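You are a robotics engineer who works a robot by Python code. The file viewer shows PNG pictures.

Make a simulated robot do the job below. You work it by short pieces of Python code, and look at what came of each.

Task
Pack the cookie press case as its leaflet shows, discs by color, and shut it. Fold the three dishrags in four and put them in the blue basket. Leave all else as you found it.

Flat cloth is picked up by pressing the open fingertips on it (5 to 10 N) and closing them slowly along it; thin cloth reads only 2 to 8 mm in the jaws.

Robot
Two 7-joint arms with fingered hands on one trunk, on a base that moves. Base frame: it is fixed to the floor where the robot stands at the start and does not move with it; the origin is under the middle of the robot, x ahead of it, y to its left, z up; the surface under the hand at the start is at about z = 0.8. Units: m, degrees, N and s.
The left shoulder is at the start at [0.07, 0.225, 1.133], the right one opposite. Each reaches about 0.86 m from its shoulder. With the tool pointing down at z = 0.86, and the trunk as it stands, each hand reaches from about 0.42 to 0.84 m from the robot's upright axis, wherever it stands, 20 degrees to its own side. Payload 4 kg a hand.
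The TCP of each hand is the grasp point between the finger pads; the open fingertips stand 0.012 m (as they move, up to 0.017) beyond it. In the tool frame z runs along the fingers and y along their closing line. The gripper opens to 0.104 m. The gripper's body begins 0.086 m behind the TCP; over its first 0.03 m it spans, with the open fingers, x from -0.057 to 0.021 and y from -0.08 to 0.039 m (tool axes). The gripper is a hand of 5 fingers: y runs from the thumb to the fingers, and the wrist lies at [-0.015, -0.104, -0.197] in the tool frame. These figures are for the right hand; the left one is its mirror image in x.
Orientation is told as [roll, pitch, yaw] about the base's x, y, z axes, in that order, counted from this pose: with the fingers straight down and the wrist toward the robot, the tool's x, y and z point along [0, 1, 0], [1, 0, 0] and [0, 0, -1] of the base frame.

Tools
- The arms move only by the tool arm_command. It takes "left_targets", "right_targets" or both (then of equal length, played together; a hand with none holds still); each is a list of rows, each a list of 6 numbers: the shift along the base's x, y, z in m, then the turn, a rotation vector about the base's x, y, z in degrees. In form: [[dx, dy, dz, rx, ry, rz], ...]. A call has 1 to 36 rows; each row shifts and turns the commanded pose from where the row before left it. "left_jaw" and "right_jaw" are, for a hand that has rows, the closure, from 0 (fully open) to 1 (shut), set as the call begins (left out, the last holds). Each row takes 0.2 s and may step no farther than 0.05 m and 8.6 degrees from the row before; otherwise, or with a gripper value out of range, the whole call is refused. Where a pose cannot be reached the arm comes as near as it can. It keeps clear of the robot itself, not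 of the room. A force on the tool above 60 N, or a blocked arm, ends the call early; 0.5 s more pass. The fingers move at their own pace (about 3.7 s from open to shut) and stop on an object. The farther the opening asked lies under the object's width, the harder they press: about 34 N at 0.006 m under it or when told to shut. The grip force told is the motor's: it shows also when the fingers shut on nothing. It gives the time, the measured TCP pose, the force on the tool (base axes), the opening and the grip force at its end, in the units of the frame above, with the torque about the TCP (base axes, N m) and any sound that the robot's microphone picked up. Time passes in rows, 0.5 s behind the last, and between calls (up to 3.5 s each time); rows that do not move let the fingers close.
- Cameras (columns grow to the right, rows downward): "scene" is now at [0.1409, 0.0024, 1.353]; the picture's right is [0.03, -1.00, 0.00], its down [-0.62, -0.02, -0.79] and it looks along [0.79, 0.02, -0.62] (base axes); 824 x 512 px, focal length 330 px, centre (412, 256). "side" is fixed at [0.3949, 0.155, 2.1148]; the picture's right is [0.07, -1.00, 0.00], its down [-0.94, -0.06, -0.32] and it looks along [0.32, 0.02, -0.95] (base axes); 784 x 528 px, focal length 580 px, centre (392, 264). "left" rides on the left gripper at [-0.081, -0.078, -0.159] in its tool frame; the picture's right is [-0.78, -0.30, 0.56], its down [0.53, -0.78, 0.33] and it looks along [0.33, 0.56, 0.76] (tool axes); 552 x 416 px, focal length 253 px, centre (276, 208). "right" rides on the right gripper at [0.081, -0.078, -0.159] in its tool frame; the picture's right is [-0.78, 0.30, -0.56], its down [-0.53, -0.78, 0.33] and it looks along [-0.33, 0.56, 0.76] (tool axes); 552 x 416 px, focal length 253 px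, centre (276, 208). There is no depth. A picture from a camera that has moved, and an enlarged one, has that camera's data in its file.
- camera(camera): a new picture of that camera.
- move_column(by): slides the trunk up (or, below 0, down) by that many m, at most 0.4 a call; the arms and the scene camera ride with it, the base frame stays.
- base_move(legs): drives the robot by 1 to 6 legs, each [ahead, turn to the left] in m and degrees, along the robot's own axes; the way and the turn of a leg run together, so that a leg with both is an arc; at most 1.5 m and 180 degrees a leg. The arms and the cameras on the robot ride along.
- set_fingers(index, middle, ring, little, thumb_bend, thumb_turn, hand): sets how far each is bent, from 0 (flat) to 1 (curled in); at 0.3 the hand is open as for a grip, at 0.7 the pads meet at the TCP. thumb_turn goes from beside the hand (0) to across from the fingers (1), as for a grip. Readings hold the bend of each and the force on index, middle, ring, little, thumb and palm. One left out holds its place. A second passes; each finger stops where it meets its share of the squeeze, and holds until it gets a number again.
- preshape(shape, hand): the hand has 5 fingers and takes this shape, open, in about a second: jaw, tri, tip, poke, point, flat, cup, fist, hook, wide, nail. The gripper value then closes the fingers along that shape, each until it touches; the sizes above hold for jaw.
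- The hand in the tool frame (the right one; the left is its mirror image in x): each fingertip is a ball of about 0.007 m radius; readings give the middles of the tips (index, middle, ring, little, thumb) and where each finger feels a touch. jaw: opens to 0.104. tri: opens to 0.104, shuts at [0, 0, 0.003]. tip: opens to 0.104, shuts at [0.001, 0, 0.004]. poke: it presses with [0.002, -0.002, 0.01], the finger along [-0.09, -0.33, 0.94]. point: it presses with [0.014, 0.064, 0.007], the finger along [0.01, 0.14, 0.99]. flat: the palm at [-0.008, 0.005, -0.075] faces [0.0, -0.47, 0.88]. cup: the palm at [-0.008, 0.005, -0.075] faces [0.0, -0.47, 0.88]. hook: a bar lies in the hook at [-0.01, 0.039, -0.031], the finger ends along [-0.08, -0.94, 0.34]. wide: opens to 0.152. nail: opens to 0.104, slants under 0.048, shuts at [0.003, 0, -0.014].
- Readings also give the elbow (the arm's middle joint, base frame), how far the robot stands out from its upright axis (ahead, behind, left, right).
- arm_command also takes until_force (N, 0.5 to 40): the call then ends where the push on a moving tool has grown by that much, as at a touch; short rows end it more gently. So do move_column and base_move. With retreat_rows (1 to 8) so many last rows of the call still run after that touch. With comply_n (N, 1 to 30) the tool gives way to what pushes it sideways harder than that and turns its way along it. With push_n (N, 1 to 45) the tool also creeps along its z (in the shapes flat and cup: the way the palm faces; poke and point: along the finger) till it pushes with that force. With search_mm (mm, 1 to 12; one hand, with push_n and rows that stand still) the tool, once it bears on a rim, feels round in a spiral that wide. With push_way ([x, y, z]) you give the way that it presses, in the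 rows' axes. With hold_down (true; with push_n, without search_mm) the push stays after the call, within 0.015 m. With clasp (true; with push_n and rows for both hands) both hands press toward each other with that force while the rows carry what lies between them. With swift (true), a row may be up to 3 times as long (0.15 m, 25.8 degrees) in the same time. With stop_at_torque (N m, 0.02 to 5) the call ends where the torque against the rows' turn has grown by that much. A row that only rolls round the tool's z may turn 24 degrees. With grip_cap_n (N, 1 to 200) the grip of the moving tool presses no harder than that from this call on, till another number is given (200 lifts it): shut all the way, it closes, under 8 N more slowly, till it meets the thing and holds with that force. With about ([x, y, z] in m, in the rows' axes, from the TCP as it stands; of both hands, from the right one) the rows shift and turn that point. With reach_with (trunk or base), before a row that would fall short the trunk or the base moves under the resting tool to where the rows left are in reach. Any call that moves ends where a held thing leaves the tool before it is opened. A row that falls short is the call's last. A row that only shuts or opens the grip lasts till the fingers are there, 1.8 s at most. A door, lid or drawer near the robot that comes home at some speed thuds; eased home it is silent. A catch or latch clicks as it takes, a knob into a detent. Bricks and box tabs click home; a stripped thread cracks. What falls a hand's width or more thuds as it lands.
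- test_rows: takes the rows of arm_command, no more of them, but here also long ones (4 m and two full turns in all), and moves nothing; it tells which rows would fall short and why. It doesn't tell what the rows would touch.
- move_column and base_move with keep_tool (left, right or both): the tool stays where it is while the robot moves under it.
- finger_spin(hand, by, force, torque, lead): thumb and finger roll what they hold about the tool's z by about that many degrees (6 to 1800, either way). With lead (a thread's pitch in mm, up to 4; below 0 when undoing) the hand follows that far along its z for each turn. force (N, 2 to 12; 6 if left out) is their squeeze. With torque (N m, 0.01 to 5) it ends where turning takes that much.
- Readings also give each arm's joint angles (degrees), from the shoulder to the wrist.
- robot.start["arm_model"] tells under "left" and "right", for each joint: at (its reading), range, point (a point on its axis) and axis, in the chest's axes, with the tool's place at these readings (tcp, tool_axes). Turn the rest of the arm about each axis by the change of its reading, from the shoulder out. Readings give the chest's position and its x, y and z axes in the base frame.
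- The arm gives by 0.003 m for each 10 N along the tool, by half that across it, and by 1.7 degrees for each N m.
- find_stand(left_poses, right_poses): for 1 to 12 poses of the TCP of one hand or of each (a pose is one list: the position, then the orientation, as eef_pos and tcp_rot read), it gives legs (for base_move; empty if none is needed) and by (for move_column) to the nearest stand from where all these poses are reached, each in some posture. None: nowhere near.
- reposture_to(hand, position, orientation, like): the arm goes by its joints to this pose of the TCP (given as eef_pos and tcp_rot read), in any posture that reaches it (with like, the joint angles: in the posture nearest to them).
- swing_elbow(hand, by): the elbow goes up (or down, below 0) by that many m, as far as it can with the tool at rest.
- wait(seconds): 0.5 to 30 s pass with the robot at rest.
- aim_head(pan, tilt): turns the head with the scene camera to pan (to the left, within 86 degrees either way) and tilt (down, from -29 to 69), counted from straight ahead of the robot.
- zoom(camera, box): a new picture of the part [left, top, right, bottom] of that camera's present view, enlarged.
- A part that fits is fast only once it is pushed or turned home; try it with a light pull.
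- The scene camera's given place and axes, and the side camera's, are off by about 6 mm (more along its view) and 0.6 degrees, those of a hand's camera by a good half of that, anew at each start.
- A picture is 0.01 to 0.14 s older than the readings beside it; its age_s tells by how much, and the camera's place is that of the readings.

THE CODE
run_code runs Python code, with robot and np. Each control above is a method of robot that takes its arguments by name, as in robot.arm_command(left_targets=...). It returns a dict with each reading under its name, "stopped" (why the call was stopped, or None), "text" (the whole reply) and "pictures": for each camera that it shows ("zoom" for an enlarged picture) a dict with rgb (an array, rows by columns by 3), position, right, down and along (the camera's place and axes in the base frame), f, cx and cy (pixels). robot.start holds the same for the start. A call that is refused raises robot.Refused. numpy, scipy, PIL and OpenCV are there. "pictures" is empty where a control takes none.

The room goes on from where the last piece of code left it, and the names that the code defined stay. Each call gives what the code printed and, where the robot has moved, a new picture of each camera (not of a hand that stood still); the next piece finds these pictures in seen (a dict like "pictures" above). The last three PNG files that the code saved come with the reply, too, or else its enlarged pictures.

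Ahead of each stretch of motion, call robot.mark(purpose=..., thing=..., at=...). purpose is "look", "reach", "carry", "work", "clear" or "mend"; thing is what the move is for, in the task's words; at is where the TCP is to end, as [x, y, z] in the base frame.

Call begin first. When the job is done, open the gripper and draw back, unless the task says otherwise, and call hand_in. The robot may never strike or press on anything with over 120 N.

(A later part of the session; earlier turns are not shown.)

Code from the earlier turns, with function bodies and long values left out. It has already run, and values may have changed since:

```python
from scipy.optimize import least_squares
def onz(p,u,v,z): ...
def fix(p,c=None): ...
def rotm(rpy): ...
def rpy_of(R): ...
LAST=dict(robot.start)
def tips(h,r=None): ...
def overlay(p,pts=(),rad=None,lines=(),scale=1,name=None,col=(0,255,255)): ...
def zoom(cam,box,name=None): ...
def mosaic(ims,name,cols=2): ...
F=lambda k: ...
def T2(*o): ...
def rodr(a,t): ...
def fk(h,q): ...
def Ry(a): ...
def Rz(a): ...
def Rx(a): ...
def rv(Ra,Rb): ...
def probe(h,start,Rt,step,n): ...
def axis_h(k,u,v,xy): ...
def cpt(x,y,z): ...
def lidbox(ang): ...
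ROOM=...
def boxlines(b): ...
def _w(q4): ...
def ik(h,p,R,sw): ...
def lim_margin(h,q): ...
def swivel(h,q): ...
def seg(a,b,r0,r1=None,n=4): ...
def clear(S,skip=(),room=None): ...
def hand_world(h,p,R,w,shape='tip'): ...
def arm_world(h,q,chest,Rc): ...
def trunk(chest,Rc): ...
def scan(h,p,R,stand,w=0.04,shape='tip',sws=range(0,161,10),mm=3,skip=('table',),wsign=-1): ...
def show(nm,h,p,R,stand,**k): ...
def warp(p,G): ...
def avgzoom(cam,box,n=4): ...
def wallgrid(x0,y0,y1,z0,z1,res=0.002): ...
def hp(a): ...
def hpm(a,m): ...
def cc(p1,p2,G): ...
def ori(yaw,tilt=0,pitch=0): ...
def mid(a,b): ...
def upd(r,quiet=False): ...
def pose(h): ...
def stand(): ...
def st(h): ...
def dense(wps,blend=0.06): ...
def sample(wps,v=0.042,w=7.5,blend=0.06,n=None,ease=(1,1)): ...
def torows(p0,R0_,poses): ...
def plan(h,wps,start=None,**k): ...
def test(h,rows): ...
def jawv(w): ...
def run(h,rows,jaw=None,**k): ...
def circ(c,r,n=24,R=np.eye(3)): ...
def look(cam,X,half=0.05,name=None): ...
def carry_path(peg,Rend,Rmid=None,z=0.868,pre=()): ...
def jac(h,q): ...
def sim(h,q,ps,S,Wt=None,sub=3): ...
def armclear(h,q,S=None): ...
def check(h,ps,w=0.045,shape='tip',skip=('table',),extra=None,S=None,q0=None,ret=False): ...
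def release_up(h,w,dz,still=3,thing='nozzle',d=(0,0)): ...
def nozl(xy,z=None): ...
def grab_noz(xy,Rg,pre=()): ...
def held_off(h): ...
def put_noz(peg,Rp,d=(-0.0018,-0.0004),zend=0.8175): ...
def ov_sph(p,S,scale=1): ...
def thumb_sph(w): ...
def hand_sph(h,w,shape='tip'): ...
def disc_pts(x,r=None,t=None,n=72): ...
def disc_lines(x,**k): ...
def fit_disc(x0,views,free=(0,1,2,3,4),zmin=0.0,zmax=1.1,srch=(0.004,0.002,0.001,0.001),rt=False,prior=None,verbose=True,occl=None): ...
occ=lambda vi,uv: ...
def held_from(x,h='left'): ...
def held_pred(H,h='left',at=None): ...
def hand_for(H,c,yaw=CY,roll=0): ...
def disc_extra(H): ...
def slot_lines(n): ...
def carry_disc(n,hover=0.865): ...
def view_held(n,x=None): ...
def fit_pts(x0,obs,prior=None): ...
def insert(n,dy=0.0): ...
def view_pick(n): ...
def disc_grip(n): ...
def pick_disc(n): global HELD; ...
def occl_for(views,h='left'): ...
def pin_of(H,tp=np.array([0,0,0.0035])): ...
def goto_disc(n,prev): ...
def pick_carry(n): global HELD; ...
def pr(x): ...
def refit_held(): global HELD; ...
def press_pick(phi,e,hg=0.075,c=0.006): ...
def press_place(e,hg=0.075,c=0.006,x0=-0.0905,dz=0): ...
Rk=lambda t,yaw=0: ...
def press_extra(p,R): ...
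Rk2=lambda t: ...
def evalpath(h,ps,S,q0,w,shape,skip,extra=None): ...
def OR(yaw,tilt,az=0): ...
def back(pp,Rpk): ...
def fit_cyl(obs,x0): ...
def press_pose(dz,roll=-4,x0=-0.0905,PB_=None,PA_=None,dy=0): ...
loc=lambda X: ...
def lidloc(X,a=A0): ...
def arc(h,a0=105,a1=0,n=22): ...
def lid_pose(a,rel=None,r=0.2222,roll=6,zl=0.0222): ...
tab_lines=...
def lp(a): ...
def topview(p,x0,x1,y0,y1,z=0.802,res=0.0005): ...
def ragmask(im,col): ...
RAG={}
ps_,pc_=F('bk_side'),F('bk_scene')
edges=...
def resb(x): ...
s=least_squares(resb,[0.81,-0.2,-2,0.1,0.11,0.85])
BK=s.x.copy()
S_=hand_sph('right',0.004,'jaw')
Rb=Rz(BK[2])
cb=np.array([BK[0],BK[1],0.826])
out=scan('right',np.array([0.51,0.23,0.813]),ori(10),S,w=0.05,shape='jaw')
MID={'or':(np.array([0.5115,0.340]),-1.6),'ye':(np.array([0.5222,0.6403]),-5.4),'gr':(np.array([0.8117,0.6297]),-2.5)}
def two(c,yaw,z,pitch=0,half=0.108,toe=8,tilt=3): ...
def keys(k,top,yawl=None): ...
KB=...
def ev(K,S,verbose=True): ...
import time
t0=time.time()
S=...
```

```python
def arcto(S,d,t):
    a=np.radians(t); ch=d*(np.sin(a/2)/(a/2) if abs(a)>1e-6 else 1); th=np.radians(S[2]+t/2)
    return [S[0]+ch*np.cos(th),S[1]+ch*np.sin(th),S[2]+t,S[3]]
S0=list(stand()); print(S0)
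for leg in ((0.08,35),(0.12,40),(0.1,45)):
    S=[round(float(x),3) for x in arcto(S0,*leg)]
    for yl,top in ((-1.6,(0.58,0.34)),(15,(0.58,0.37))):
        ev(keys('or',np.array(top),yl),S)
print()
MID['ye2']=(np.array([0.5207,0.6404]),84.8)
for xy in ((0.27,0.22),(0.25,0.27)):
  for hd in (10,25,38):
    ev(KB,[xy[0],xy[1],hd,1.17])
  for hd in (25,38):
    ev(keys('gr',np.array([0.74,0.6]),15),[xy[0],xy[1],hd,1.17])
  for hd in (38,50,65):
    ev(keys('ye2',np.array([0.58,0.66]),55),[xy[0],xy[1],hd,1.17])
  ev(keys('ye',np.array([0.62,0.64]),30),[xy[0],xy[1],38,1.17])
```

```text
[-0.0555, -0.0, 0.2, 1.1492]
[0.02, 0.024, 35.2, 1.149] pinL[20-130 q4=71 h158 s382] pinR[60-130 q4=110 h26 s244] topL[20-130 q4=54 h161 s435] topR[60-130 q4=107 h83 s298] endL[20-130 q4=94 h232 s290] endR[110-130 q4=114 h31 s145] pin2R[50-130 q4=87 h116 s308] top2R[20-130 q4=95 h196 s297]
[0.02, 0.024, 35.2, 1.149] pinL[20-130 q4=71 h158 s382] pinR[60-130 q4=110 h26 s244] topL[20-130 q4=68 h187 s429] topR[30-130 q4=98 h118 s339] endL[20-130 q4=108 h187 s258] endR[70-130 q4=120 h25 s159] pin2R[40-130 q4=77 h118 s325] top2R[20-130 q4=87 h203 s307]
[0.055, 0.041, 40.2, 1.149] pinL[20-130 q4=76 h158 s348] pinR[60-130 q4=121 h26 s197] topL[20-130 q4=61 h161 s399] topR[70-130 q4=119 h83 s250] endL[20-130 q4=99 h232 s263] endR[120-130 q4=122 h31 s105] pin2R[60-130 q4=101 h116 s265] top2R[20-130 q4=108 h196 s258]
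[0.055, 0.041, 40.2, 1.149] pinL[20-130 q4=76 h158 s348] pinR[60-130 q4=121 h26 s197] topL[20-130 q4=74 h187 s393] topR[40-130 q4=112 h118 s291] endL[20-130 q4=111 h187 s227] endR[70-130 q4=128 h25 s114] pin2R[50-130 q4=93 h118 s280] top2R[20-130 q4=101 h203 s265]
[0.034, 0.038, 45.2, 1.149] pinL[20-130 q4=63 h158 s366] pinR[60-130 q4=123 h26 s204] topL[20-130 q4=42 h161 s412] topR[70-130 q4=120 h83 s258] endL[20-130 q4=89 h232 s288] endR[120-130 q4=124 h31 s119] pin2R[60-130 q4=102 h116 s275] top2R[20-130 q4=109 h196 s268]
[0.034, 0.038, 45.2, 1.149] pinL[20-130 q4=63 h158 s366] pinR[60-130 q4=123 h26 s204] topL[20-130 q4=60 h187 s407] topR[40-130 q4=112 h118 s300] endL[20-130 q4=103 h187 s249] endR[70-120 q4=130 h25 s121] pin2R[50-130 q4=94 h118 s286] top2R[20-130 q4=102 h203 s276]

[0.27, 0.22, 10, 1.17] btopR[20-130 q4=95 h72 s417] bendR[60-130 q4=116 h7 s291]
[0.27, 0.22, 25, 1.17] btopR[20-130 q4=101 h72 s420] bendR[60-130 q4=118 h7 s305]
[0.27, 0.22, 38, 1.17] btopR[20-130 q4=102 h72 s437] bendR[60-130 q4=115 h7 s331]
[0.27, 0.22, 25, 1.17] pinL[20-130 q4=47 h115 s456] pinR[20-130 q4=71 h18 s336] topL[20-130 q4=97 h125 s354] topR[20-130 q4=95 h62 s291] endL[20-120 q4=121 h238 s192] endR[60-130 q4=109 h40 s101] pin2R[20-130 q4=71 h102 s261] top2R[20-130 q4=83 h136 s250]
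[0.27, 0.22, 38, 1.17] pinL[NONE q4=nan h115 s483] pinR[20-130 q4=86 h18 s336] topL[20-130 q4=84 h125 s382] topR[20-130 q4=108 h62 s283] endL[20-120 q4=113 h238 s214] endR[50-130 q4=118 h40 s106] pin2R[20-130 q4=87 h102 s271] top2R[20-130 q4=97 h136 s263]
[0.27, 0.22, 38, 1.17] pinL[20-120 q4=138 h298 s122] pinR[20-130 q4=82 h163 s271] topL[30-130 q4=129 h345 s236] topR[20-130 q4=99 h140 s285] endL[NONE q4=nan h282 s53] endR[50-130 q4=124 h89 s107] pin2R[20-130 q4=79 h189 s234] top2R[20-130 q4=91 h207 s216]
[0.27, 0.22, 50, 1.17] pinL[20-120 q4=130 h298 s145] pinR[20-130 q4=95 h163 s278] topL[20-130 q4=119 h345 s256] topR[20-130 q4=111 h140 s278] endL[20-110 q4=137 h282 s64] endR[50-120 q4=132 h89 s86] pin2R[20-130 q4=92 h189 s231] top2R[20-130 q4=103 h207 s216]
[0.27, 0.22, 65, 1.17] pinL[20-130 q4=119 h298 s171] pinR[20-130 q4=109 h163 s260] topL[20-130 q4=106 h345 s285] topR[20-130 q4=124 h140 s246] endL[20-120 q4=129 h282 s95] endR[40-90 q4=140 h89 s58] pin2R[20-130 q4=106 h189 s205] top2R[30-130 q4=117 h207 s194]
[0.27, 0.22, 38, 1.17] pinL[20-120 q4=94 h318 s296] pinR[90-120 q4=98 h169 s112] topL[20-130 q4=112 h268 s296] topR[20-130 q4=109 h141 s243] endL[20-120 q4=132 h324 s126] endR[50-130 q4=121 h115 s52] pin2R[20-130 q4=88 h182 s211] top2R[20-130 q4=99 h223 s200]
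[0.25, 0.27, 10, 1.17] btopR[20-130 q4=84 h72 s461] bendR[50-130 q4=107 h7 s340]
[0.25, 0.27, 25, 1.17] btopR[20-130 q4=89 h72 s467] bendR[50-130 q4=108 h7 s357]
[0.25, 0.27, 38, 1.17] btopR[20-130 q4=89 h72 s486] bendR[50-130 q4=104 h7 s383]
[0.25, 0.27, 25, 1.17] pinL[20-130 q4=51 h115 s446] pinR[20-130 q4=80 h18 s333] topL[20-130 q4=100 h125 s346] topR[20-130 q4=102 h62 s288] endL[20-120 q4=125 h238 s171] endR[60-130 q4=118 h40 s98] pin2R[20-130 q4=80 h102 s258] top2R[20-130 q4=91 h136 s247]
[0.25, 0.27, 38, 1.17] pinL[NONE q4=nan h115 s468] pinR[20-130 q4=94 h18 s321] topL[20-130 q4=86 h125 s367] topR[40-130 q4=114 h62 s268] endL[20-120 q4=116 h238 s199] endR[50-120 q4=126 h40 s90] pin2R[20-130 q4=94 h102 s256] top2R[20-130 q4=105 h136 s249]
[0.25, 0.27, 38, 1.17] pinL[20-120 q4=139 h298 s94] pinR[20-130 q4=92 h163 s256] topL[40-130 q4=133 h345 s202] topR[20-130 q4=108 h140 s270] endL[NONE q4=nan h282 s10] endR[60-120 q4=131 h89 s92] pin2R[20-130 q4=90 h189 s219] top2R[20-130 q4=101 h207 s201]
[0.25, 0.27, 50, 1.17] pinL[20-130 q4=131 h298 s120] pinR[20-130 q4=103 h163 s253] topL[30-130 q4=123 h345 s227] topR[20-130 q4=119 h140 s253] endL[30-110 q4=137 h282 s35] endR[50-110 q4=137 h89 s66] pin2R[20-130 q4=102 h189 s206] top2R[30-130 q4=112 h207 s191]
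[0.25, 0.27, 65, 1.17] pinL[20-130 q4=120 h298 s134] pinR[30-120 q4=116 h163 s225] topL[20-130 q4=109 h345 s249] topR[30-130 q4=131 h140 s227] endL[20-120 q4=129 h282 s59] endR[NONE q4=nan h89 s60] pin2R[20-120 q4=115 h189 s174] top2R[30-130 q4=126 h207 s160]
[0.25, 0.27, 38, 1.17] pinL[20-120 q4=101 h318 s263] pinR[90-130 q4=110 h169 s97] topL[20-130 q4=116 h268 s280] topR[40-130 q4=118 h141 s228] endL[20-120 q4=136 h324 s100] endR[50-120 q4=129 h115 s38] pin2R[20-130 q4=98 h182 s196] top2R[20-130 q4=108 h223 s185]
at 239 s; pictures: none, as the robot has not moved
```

```python
S1=[0.05,0.23,8.0,1.149]
def reframe(p,R,Sa,Sb):
    """pose that rides with the robot from stand Sa to stand Sb"""
    Rr=Rz(Sb[2]-Sa[2]); return Rr@(p-np.array([Sa[0],Sa[1],Sa[3]]))+np.array([Sb[0],Sb[1],Sb[3]]),Rr@R
def hh(psL,psR,wL=0.05,wR=0.05):
    best=(9,)
    for i,(a,b) in enumerate(zip(psL,psR)):
        A=hand_world('left',a[0],a[1],wL,'jaw'); B=hand_world('right',b[0],b[1],wR,'jaw')
        D=np.linalg.norm(A[:,None,:3]-B[None,:,:3],axis=2)-A[:,None,3]-B[None,:,3]
        j=np.unravel_index(D.argmin(),D.shape)
        if D.min()<best[0]: best=(round(float(D.min()),4),i,int(j[0]),int(j[1]))
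    return best
def test2(rl,rr):
    t=robot.test_rows(left_targets=np.asarray(rl).tolist(),right_targets=np.asarray(rr).tolist()); print('test2:',t['text'][:600])
def run2(rl,rr,jl=None,jr=None,**k):
    kw=dict(left_targets=np.asarray(rl).tolist(),right_targets=np.asarray(rr).tolist())
    if jl is not None: kw['left_jaw']=jl
    if jr is not None: kw['right_jaw']=jr
    r=robot.arm_command(**kw,**k); upd(r); st('left'); st('right'); return r
S0=list(stand())
hov=two(*MID['or'],0.965)
hovL=reframe(*hov['left'],S1,S0); hovR=reframe(*hov['right'],S1,S0)
print(hovL[0],rpy_of(hovL[1]),hovR[0],rpy_of(hovR[1]))
pL,RL=pose('left'); bx=Rz(-1.9)@np.array([-1.,0,0])
pre=[(pL,RL),(pL+0.003*bx,RL),(pL+0.011*bx,RL),(pL+0.023*bx+[0,0,0.002],RL)]
p1=pL+0.04*bx+[0,0.012,0.03]; R1=mid((pL,RL),(pL,hovL[1]))[1] if False else Ry(12)@RL
p2=np.array([0.345,0.06,0.962]); R2=Rz(-8)@ori(0,3,38)
psL,_=plan('left',[(p1,R1),(p2,R2),hovL],start=pre[-1],ease=(0,1),blend=0.05,w=7)
psL=pre+psL; n=len(psL)
rowsL=torows(pL,RL,psL)
pR,RR=pose('right')
psR,_=plan('right',[(np.array([0.37,-0.25,0.975]),ori(0,0,0)),hovR],n=n-3); psR=[(pR,RR)]*3+psR
rowsR=torows(pR,RR,psR)
print(n,np.abs(np.array(rowsL)[:,:3]).max(),np.linalg.norm(np.array(rowsL)[:,3:],axis=1).max(),np.linalg.norm(np.array(rowsR)[:,:3],axis=1).max())
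qL=check('left',psL[3:],w=0.03,shape='jaw',skip=()); qR=check('right',psR,w=0.1,shape='jaw',skip=())
print(hh(psL,psR)); test2(rowsL,rowsR)
print(np.round([p for p,R in psL],3))
```

```text
[0.4343 0.1529 0.9652] [ -3.    0.  -17.4] [ 0.399  -0.0602  0.9652] [ 3.   0.  -1.4]
17 0.01921387393653362 6.472563589268942 0.026523581934587346
left 14 rows; hand (0.0211, 'lid', 7, 0) arm (0.1139, 'table', 7, 0) self (-0.0034, 3) lim (-6, 'j4', 7) err 0.0000 end sw 76 [71.0, 54.0, -66.0, 125.0, 59.0, -78.0, 52.0]
right 17 rows; hand (0.0754, 'lid', 7, 16) arm (0.1829, 'lid', 11, 16) self (0.1659, 12) lim (3, 'j4', 7) err 0.0000 end sw 66 [67.0, 29.0, -64.0, 129.0, 43.0, -109.0, 81.0]
(0.0432, 16, 49, 49)
test2: left hand would fall short: row 8, 9, 10, 11, 12, 13 (row 8: the arm would meet the robot's body; short by 0.02 m and 6.0 degrees; another posture of the arm reaches the last pose; with reach_with the robot looks for a place from which the rows are in reach)
left fingertips at the last pose, as now bent (base frame): [[0.433, 0.148, 0.962], [0.439, 0.163, 0.962], [0.444, 0.178, 0.965], [0.448, 0.193, 0.975], [0.419, 0.157, 0.962]]
right fingertips at the last pose, as now bent (base frame): [[0.427, -0.06, 0.961], [0.395, -0.071, 1.01], [0.391, -0.088, 1.019], [0.39, -0.1, 1.025], [0.369, -0.0
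[[ 0.361 -0.024  0.868]
 [ 0.358 -0.024  0.868]
 [ 0.35  -0.024  0.868]
 [ 0.338 -0.023  0.87 ]
 [ 0.329 -0.016  0.886]
 [ 0.327 -0.001  0.905]
 [ 0.329  0.011  0.917]
 [ 0.334  0.026  0.932]
 [ 0.341  0.044  0.946]
 [ 0.353  0.063  0.956]
 [ 0.363  0.077  0.96 ]
 [ 0.375  0.091  0.963]
 [ 0.39   0.107  0.964]
 [ 0.404  0.122  0.964]
 [ 0.419  0.137  0.965]
 [ 0.429  0.148  0.965]
 [ 0.434  0.153  0.965]]
at 239 s; pictures: scene, side
```

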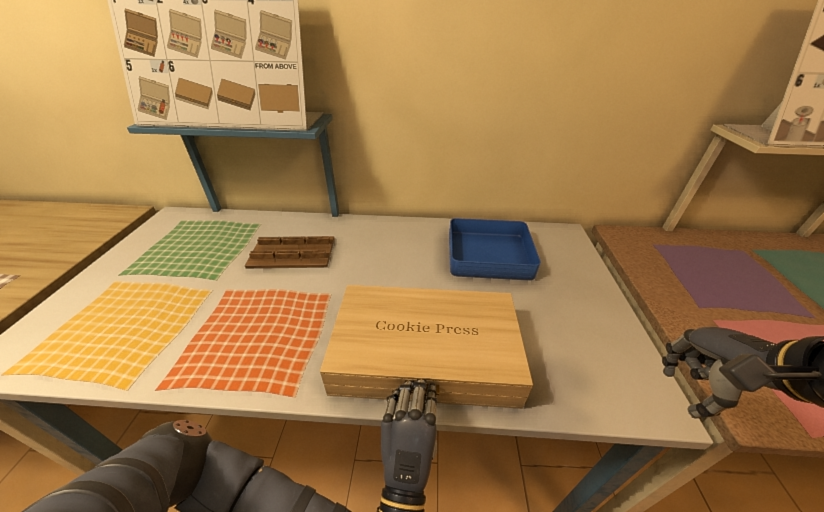

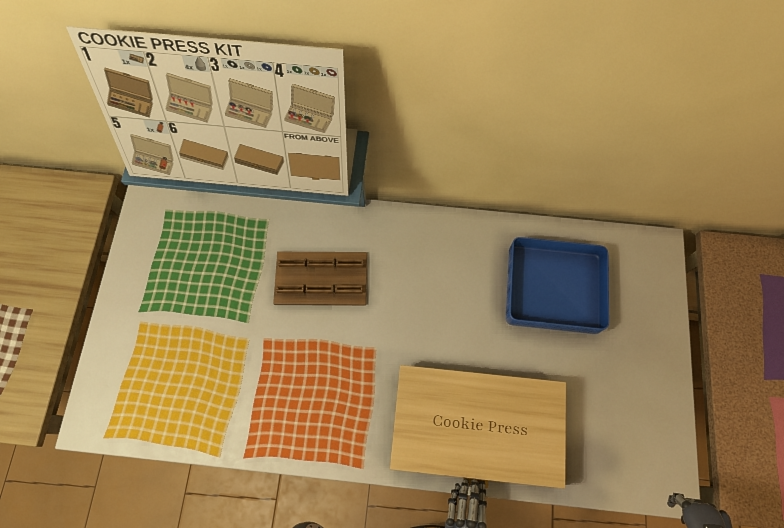

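```python
pre=[(pL,RL),(pL+0.003*bx,RL),(pL+0.011*bx,RL),(pL+0.021*bx+[0,0,0.002],RL)]
p1=np.array([0.338,-0.022,0.895]); R1=Rz(-2)@ori(0,6,68)
p2=np.array([0.358,-0.015,0.930]); R2=Rz(-4)@ori(0,5,56)
p3=np.array([0.43,0.04,0.958]); R3=Rz(-9)@ori(0,4,32)
psL,_=plan('left',[(p1,R1),(p2,R2),(p3,R3),hovL],start=pre[-1],ease=(0,1),blend=0.04,w=7.5)
psL=pre+psL; n=len(psL); rowsL=torows(pL,RL,psL)
psR,_=plan('right',[(np.array([0.37,-0.27,0.975]),ori(0,0,0)),hovR],n=n-5); psR=[(pR,RR)]*5+psR
rowsR=torows(pR,RR,psR)
print(n,np.linalg.norm(np.array(rowsL)[:,:3],axis=1).max(),np.linalg.norm(np.array(rowsL)[:,3:],axis=1).max(),np.linalg.norm(np.array(rowsR)[:,:3],axis=1).max())
qL=check('left',psL[3:],w=0.04,shape='jaw',skip=()); qR=check('right',psR,w=0.1,shape='jaw',skip=())
print(hh(psL,psR)); test2(rowsL,rowsR)
print(np.round([p for p,R in psL],3), jawv(0.05))
```

```text
16 0.02739254481493567 7.383171826180864 0.035383465647816054
left 13 rows; hand (0.021, 'lid', 7, 0) arm (0.1123, 'table', 7, 2) self (0.0237, 3) lim (6, 'j6', 2) err 0.0000 end sw 74 [69.0, 53.0, -63.0, 125.0, 59.0, -79.0, 51.0]
right 16 rows; hand (0.0754, 'lid', 7, 15) arm (0.1828, 'lid', 11, 15) self (0.1668, 12) lim (3, 'j4', 7) err 0.0000 end sw 66 [67.0, 29.0, -64.0, 129.0, 43.0, -109.0, 81.0]
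(0.0432, 15, 49, 49)
test2: every row is in reach
left fingertips at the last pose, as now bent (base frame): [[0.433, 0.148, 0.962], [0.439, 0.163, 0.962], [0.444, 0.178, 0.965], [0.448, 0.193, 0.975], [0.419, 0.157, 0.962]]
right fingertips at the last pose, as now bent (base frame): [[0.428, -0.061, 0.961], [0.395, -0.071, 1.01], [0.391, -0.088, 1.02], [0.39, -0.1, 1.025], [0.37, -0.059, 0.962]]
[[ 0.361 -0.024  0.868]
 [ 0.358 -0.024  0.868]
 [ 0.35  -0.024  0.868]
 [ 0.34  -0.024  0.87 ]
 [ 0.34  -0.022  0.888]
 [ 0.345 -0.02   0.907]
 [ 0.361 -0.012  0.927]
 [ 0.378  0.     0.937]
 [ 0.398  0.015  0.946]
 [ 0.417  0.034  0.953]
 [ 0.427  0.055  0.958]
 [ 0.431  0.077  0.96 ]
 [ 0.432  0.102  0.962]
 [ 0.433  0.127  0.964]
 [ 0.434  0.144  0.965]
 [ 0.434  0.153  0.965]] 0.5192307692307692
at 239 s; pictures: scene, side
```

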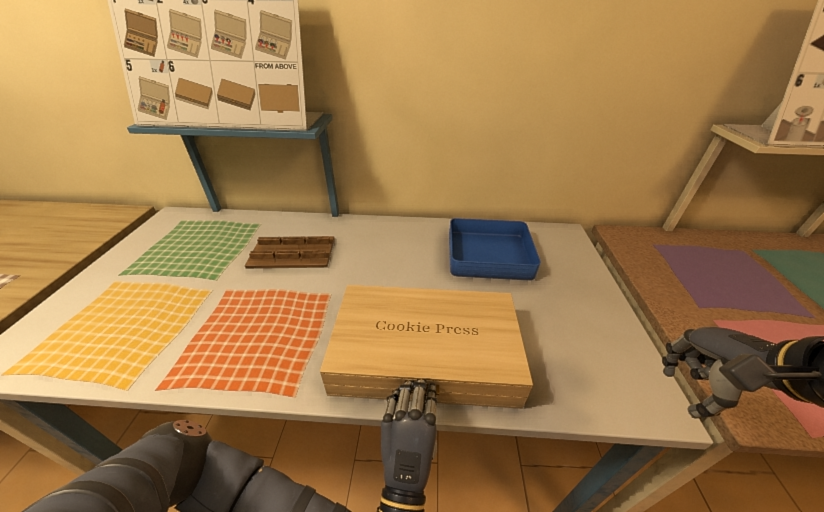

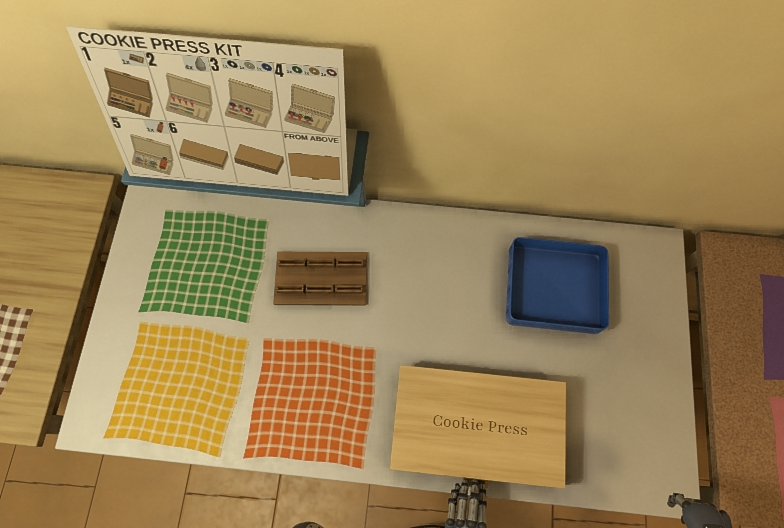

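```python
TL=np.vstack([np.array(l) for l in tab_lines(0)]); print(TL.min(0),TL.max(0))
ROOM['tab']=((TL.min(0)+TL.max(0))/2,np.eye(3),(TL.max(0)-TL.min(0))/2+0.0005)
pre=[(pL,RL),(pL+0.004*bx,RL),(pL+0.014*bx,RL),(pL+0.027*bx+[0,0,0.003],RL)]
p1=np.array([0.329,-0.022,0.890]); R1=Rz(-2)@ori(0,6,70)
p2=np.array([0.352,-0.015,0.925]); R2=Rz(-4)@ori(0,5,57)
psL,_=plan('left',[(p1,R1),(p2,R2),(p3,R3),hovL],start=pre[-1],ease=(0,1),blend=0.03,w=7.5)
psL=pre+psL; n=len(psL); rowsL=torows(pL,RL,psL)
psR,_=plan('right',[(np.array([0.37,-0.27,0.975]),ori(0,0,0)),hovR],n=n-5); psR=[(pR,RR)]*5+psR
rowsR=torows(pR,RR,psR)
for i,(p,R) in enumerate(psL[:9]):
    w=min(0.025,0.0056*(i+1)); print(i,p.round(3),clear(hand_world('left',p,R,w,'jaw')))
qL=check('left',psL[3:],w=0.025,shape='jaw',skip=())
print(hh(psL,psR)); test2(rowsL,rowsR)
```

```text
[ 0.3594 -0.0429  0.8584] [0.3765 0.0076 0.8634]
0 [ 0.361 -0.024  0.868] (-0.0085, 'tab', 28)
1 [ 0.357 -0.024  0.868] (-0.0051, 'tab', 28)
2 [ 0.347 -0.024  0.868] (0.0053, 'tab', 28)
3 [ 0.334 -0.023  0.871] (0.0184, 'tab', 28)
4 [ 0.332 -0.022  0.887] (0.0222, 'tab', 28)
5 [ 0.339 -0.019  0.905] (0.0254, 'tab', 28)
6 [ 0.356 -0.011  0.924] (0.0301, 'lid', 28)
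7 [ 0.373 -0.     0.934] (0.0326, 'lid', 28)
8 [0.396 0.016 0.943] (0.0417, 'lid', 28)
left 13 rows; hand (0.0189, 'tab', 28, 0) arm (0.1129, 'table', 7, 2) self (0.0192, 3) lim (4, 'j6', 1) err 0.0000 end sw 74 [69.0, 53.0, -63.0, 125.0, 59.0, -79.0, 51.0]
(0.0432, 15, 49, 49)
test2: every row is in reach
left fingertips at the last pose, as now bent (base frame): [[0.433, 0.148, 0.962], [0.439, 0.162, 0.961], [0.444, 0.178, 0.965], [0.448, 0.193, 0.975], [0.419, 0.157, 0.962]]
right fingertips at the last pose, as now bent (base frame): [[0.428, -0.061, 0.961], [0.395, -0.071, 1.01], [0.391, -0.088, 1.02], [0.39, -0.1, 1.025], [0.37, -0.059, 0.962]]
at 239 s; pictures: scene, side
```

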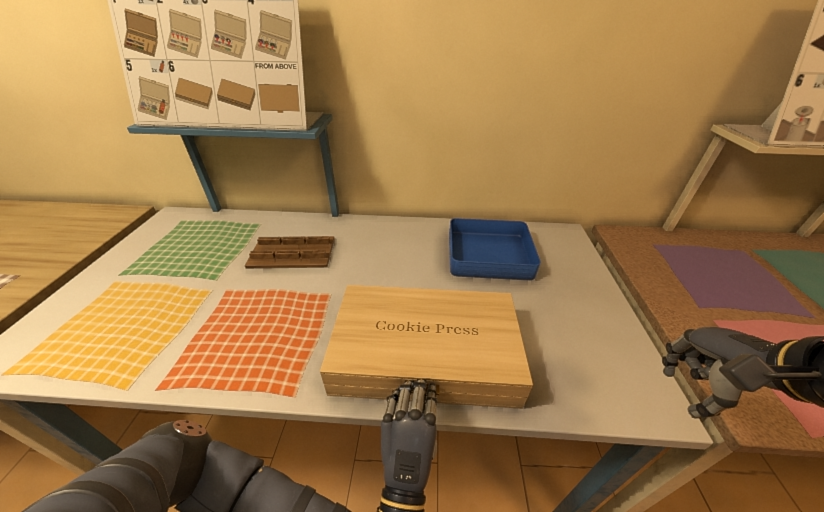

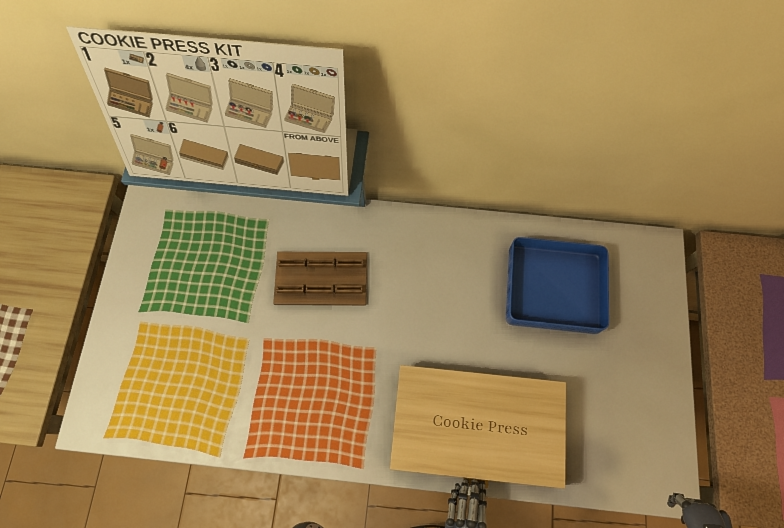

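```python
psL[0]=(pL+0.001*bx,RL); rowsL=torows(pL,RL,psL)
robot.mark(purpose="clear",thing="lid of the case",at=[float(x) for x in hovL[0]])
r=run2(rowsL,rowsR,jl=jawv(0.025))
zoom('scene',[305,330,555,430],'case_shut')
```

```text
left p [0.4331, 0.1532, 0.9644] rot [-3.2, -0.3, -17.2] F [-1.8, -0.2, -0.5] w 0.0272 g 0.1 ff [0.0, 0.1, 0.0, 0.0, 0.0, 0.0] 
   q [55.1, 47.5, -46.3, 126.0, 54.0, -88.1, 45.3] sw 62 t 243.3 stand [-0.0556, 0.0001, 0.2, 1.1495]
right p [0.3986, -0.0595, 0.965] rot [2.9, 0.2, -1.5] F [-0.9, 0.7, -0.2] w 0.0435 g 0.2 ff [0.0, 0.0, 0.1, 0.0, 0.1, 0.1] 
   q [74.3, 31.5, -71.5, 128.6, 47.4, -104.1, 86.7] sw 73 t 243.3 stand [-0.0556, 0.0001, 0.2, 1.1495]
at 243 s; pictures: scene, right, left, side, 504_zoom.png
```

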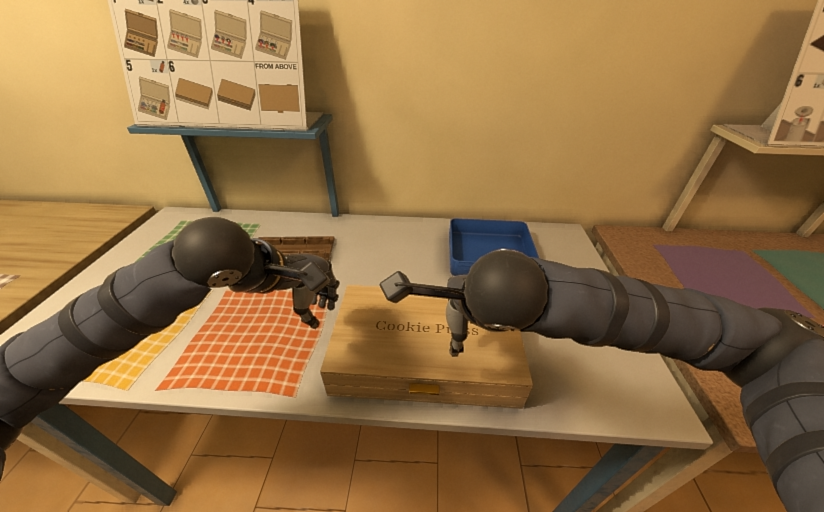

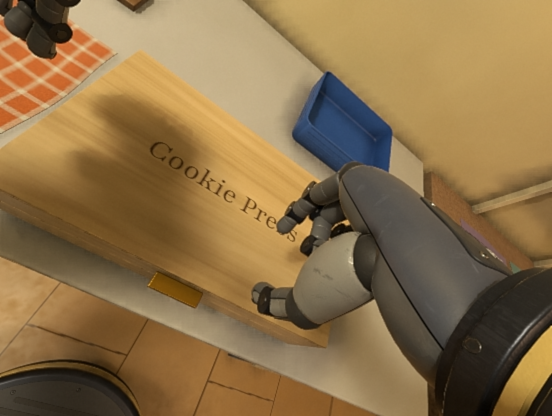

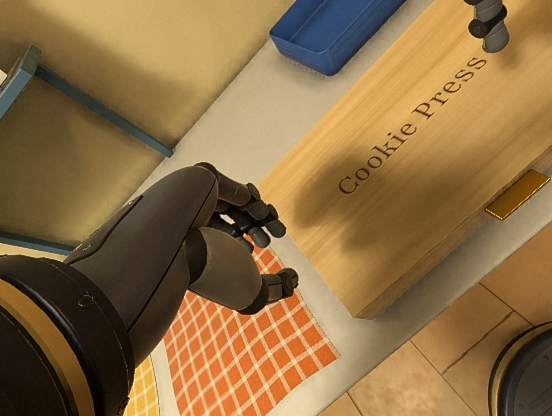

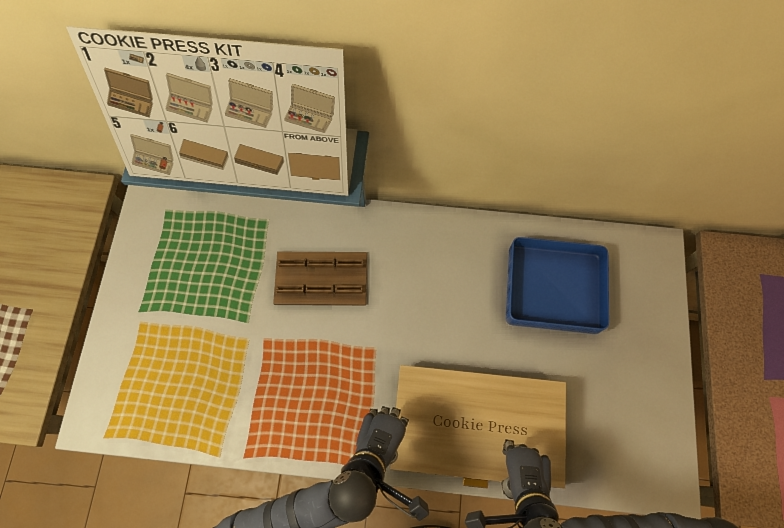

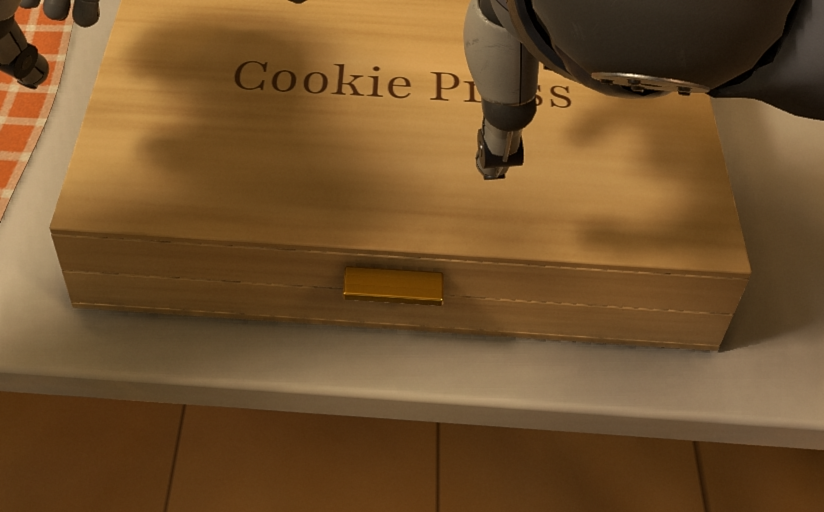

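```python
def legs_to(S):
    s=stand(); d=np.array(S[:2])-np.array(s[:2]); a=np.degrees(np.arctan2(d[1],d[0]))
    return [[0,float(a-s[2])],[float(np.linalg.norm(d)),0],[0,float(S[2]-a)]]
L_=legs_to(S1); print(L_)
robot.mark(purpose="reach",thing="orange dishrag",at=[0.511,0.34,0.965])
r=robot.base_move(legs=L_); upd(r); st('left'); st('right'); print(r['stopped'],LAST['robot x, y, heading'])
```

```text
[[0, 65.1292549054019], [0.2529928259852441, 0], [0, -57.329254905401896]]
left p [0.5187, 0.4453, 0.9644] rot [-3.2, -0.5, -10.3] F [0.3, -0.6, -0.7] w 0.0272 g 0.1 ff [0.0, 0.0, 0.0, 0.0, 0.1, 0.0] 
   q [55.0, 47.5, -46.3, 126.0, 53.9, -87.9, 45.2] sw 62 t 250.7 stand [0.0523, 0.2336, 7.2, 1.1496]
right p [0.5105, 0.2294, 0.9645] rot [2.9, 0.1, 5.6] F [-0.5, 2.3, -0.6] w 0.0435 g 0.1 ff [0.0, 0.0, 0.0, 0.0, 0.0, 0.1] 
   q [74.1, 31.8, -71.4, 128.8, 47.2, -104.0, 86.5] sw 73 t 250.7 stand [0.0523, 0.2336, 7.2, 1.1496]
None [0.0527, 0.2337, 7.2]
at 251 s; pictures: scene, right, left, side
```

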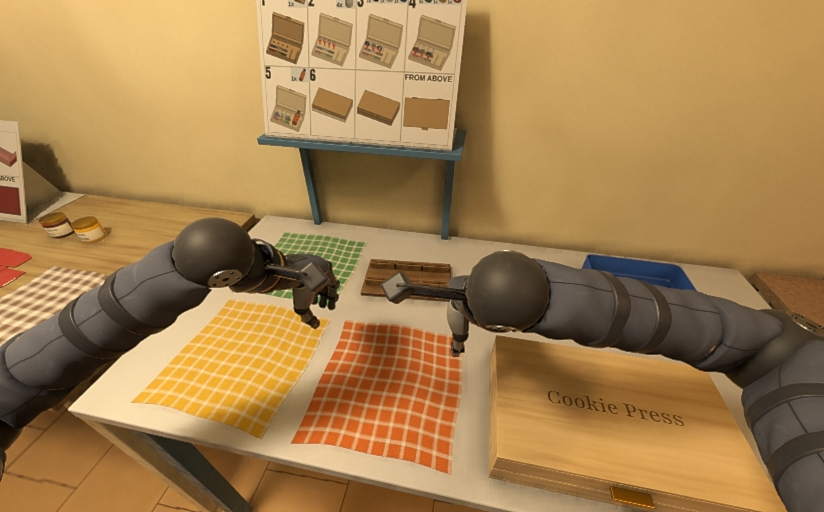

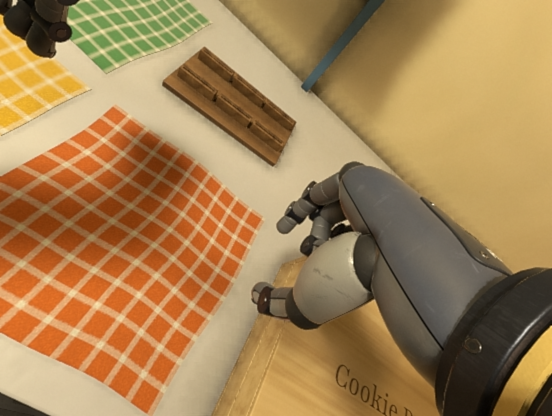

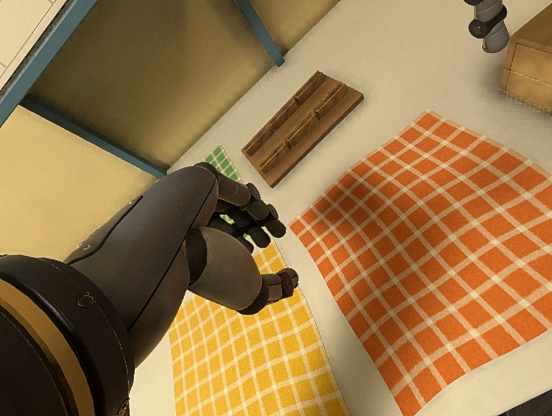

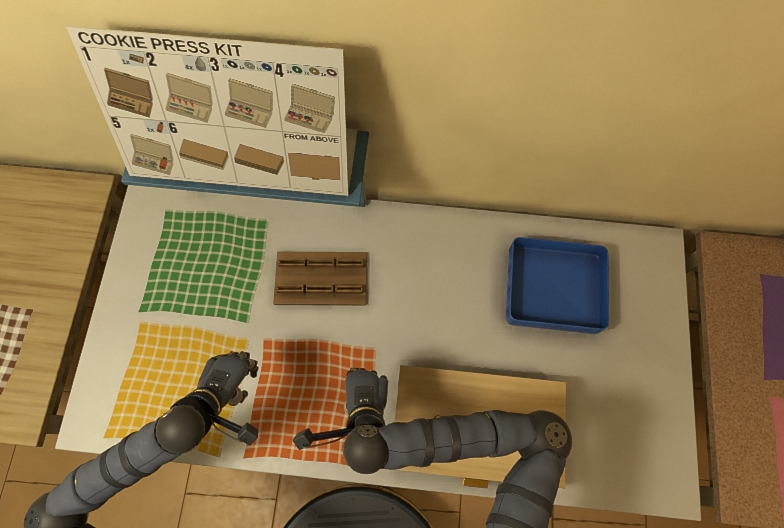

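```python
print(LAST['left_fingertips'],LAST['right_fingertips'])
def S_(c):
    p=dict(seen[c]); p['cam']=c; return fix(p)
ims=[]
for c in ('left','right'):
    ims.append(overlay(S_(c),pts=list(RAG['or']),rad=0.003,lines=[list(RAG['or'])+[RAG['or'][0]]]))
mosaic(ims,'m.png')
def pinch2(PL,PR,z,pitch=0,toe=8,tilt=1):
    d=np.array(PL)-np.array(PR); yaw=np.degrees(np.arctan2(-d[0],d[1])); c=(np.array(PL)+np.array(PR))/2
    return two(c,yaw,z,pitch,half=np.linalg.norm(d)/2,toe=toe,tilt=tilt)
PL,PR=np.array([0.514,0.4426]),np.array([0.509,0.228])
t=pinch2(PL,PR,0.822)
psL,rowsL=plan('left',[t['left']],n=8); psR,rowsR=plan('right',[t['right']],n=8)
check('left',psL,w=0.055,shape='jaw'); check('right',psR,w=0.1,shape='jaw'); print(hh(psL,psR)); test2(rowsL,rowsR); print(np.round(rowsL,4))
```

```text
[[-0.0062, 0.0197, 0.0035], [0.0113, 0.0194, 0.0041], [0.0288, 0.02, 0.0002], [0.0434, 0.0222, -0.0113], [-0.0006, -0.0207, 0.0031]] [[-0.0002, 0.029, 0.0038], [-0.009, -0.0023, -0.0457], [-0.0248, -0.006, -0.0557], [-0.0377, -0.008, -0.0613], [-0.0009, -0.0295, 0.0023]]
left 8 rows; hand (0.1541, 'rack', 17, 7) arm (0.1544, 'table', 12, 7) self (0.2051, 7) lim (18, 'j4', 1) err 0.0000 end sw 66 [39.0, 48.0, -56.0, 122.0, 33.0, -73.0, 47.0]
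right 8 rows; hand (0.0285, 'lid', 26, 7) arm (0.082, 'lid', 7, 7) self (0.1678, 7) lim (12, 'j6', 0) err 0.0000 end sw 75 [61.0, 33.0, -86.0, 123.0, 26.0, -91.0, 88.0]
(0.0299, 7, 49, 49)
test2: every row is in reach
left fingertips at the last pose, as now bent (base frame): [[0.533, 0.433, 0.818], [0.535, 0.45, 0.818], [0.538, 0.467, 0.822], [0.543, 0.481, 0.834], [0.493, 0.446, 0.819]]
right fingertips at the last pose, as now bent (base frame): [[0.538, 0.231, 0.818], [0.507, 0.218, 0.868], [0.505, 0.201, 0.877], [0.505, 0.189, 0.883], [0.48, 0.225, 0.819]]
[[-0.0003 -0.0002 -0.0082  0.1293  0.0067  0.0559]
 [-0.0005 -0.0003 -0.0163  0.2585  0.0135  0.1119]
 [-0.0008 -0.0004 -0.0233  0.3694  0.0193  0.1598]
 [-0.0008 -0.0004 -0.0233  0.3694  0.0193  0.1598]
 [-0.0008 -0.0004 -0.0233  0.3694  0.0193  0.1598]
 [-0.0008 -0.0004 -0.0233  0.3694  0.0193  0.1598]
 [-0.0005 -0.0003 -0.0163  0.2585  0.0135  0.1119]
 [-0.0003 -0.0002 -0.0082  0.1293  0.0067  0.0559]]
at 251 s; pictures: scene, side, m.png
```

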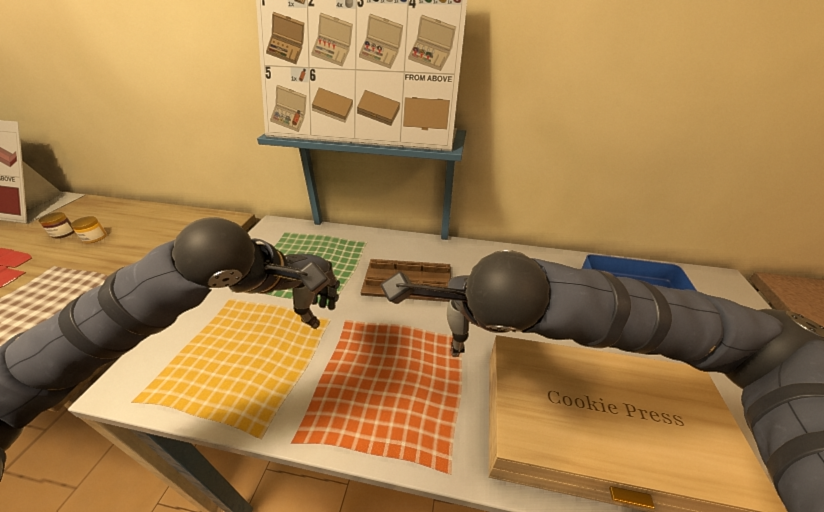

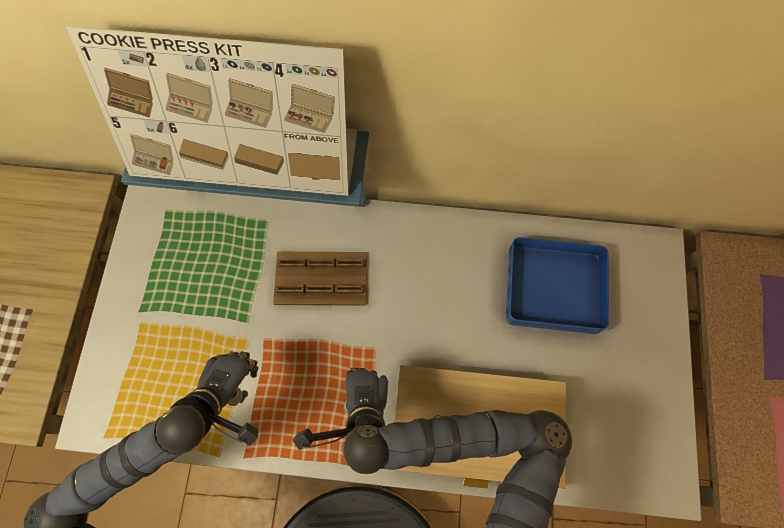

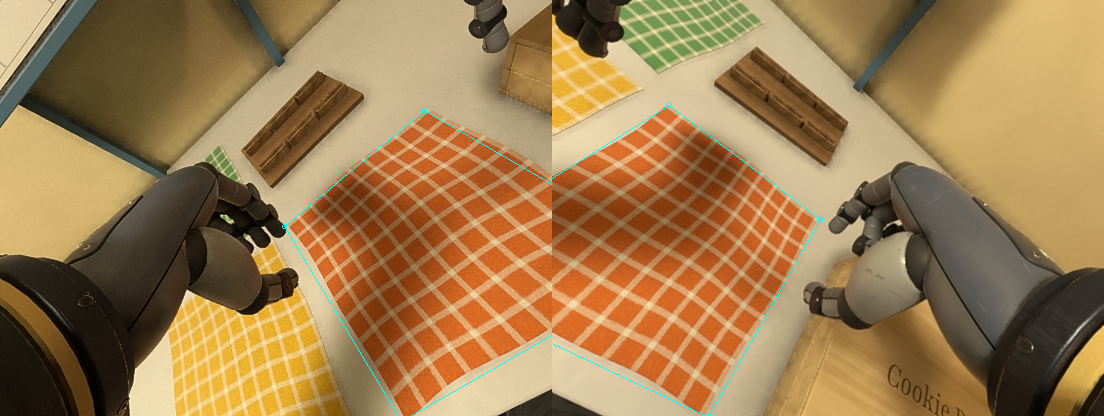

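```python
robot.mark(purpose="reach",thing="orange dishrag",at=[0.5115,0.335,0.815])
upd(robot.preshape(shape='jaw',hand='right'))
t=pinch2(PL,PR,0.820)
psL,rowsL=plan('left',[t['left']],n=9); psR,rowsR=plan('right',[t['right']],n=9)
r=run2(rowsL,rowsR,jl=jawv(0.055),jr=jawv(0.055))
for h in ('left','right'):
    p,R=pose(h); print(h,[(p+R@np.array(x)).round(4).tolist() for x in LAST[h+'_fingertips']])
```

```text
left p [0.5144, 0.4418, 0.8207] rot [-0.9, 0.1, -9.3] F [-0.4, 0.5, 1.1] w 0.0534 g 0.1 ff [0.0, 0.0, 0.0, 0.0, 0.0, 0.0] 
   q [38.6, 47.0, -55.1, 121.7, 33.2, -73.6, 46.1] sw 65 t 254.5 stand [0.0523, 0.2332, 7.3, 1.149]
right p [0.5084, 0.2283, 0.8202] rot [1.2, 0.2, 6.6] F [-1.2, 0.1, -0.8] w 0.0544 g 0.2 ff [0.0, 0.1, 0.0, 0.0, 0.0, 0.0] 
   q [60.3, 33.4, -85.4, 123.3, 26.0, -91.0, 87.7] sw 74 t 254.5 stand [0.0523, 0.2332, 7.3, 1.149]
left [[0.5465, 0.4304, 0.816], [0.55, 0.4477, 0.816], [0.5532, 0.4637, 0.8202], [0.5581, 0.4779, 0.8321], [0.4796, 0.4471, 0.818]]
right [[0.5412, 0.2383, 0.8162], [0.5442, 0.2213, 0.8151], [0.5468, 0.2058, 0.8191], [0.5502, 0.1895, 0.8308], [0.474, 0.2245, 0.8169]]
at 254 s; pictures: scene, right, left, side
```

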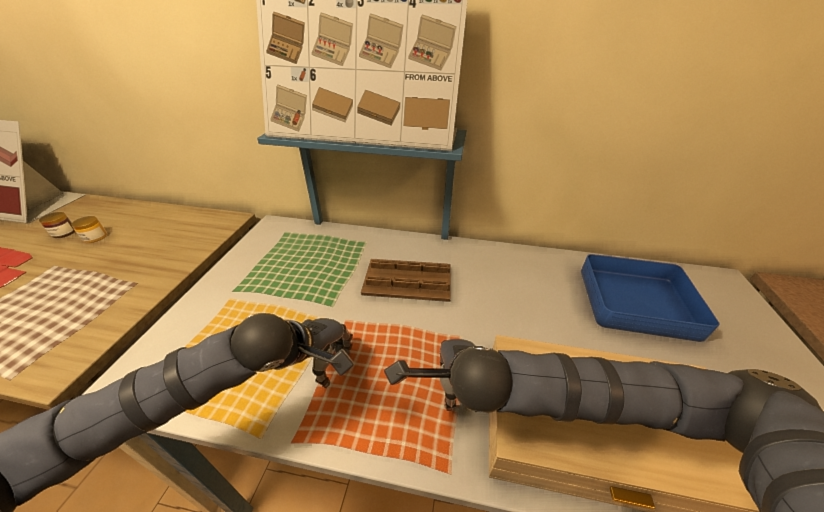

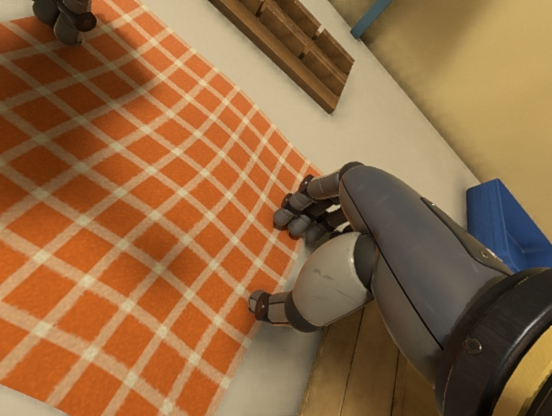

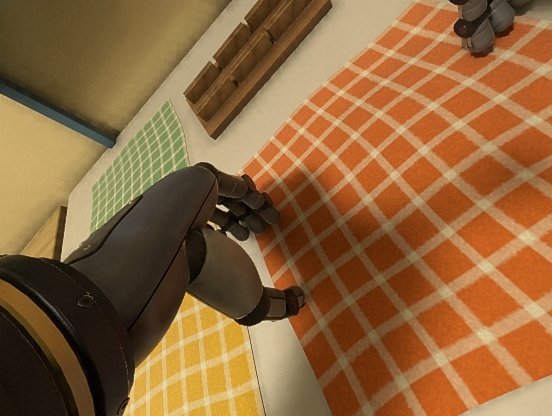

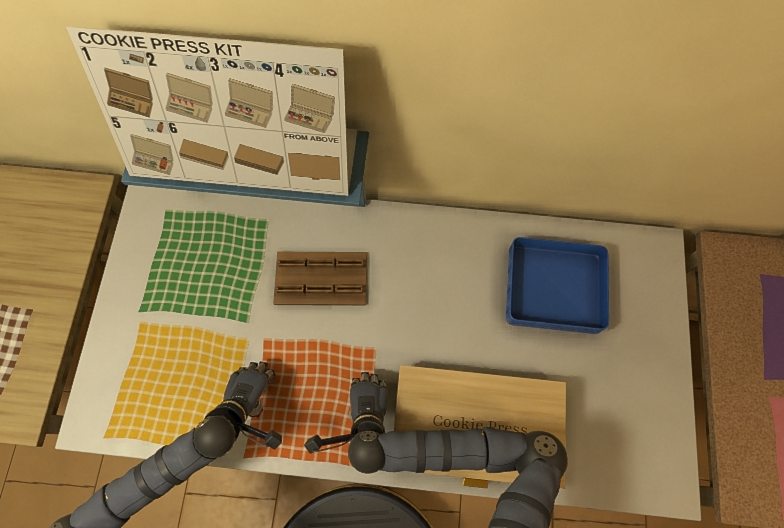

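```python
Z6=[0,0,0,0,0,0]
r=run2([[0,0,-0.003,0,0,0],Z6,Z6,Z6],[[0,0,-0.003,0,0,0],Z6,Z6,Z6],push_n=7)
print(r['text'][:200])
for h in ('left','right'):
    p,R=pose(h); print(h,[(p+R@np.array(x)).round(4).tolist() for x in LAST[h+'_fingertips']], LAST.get(h+'_touch'),LAST.get(h+'_mean force'))
```

```text
left p [0.5144, 0.4419, 0.8123] rot [-0.8, -0.2, -9.3] F [-0.6, 1.2, 5.1] w 0.0538 g 0.0 ff [0.1, 0.0, 0.0, 0.1, 0.0, 0.1] 
   q [37.5, 46.9, -55.4, 120.9, 31.8, -72.2, 46.1] sw 65 t 255.8 stand [0.0512, 0.233, 7.3, 1.1491]
right p [0.5092, 0.2283, 0.8125] rot [1.2, -0.1, 6.6] F [0.5, 0.4, 8.6] w 0.0547 g 0.0 ff [0.0, 0.0, 0.0, 0.1, 0.1, 0.0] 
   q [59.4, 33.3, -85.9, 122.4, 24.6, -90.0, 87.7] sw 74 t 255.8 stand [0.0512, 0.233, 7.3, 1.1491]
time: 255.8
left_eef_pos: [0.5144, 0.4419, 0.8123]
left_tcp_rot: [-0.8, -0.2, -9.3]
left_force: [-0.6, 1.2, 5.1]
left_mean force: [-0.84, 0.12, 2.62]
left_ft_torque: [0.03, -0.3, 0.08]
left_width: 0.0
left [[0.5465, 0.4305, 0.8078], [0.55, 0.447, 0.8096], [0.5532, 0.4638, 0.812], [0.5581, 0.478, 0.8239], [0.4796, 0.4472, 0.8094]] [[-0.0045, -0.0036, 0.0042], [0.0124, -0.0029, 0.007], [0.0281, -0.0036, 0.0009], None, [-0.0002, -0.0097, 0.0006]] [-0.84, 0.12, 2.62]
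right [[0.542, 0.2383, 0.8087], [0.5435, 0.222, 0.8089], [0.5476, 0.2058, 0.8116], [0.5509, 0.1895, 0.8233], [0.4748, 0.2245, 0.809]] [[0.0021, 0.0104, 0.003], None, None, None, [0.0015, -0.0132, 0.0026]] [0.17, 0.81, 6.61]
at 256 s; pictures: scene, right, left, side
```

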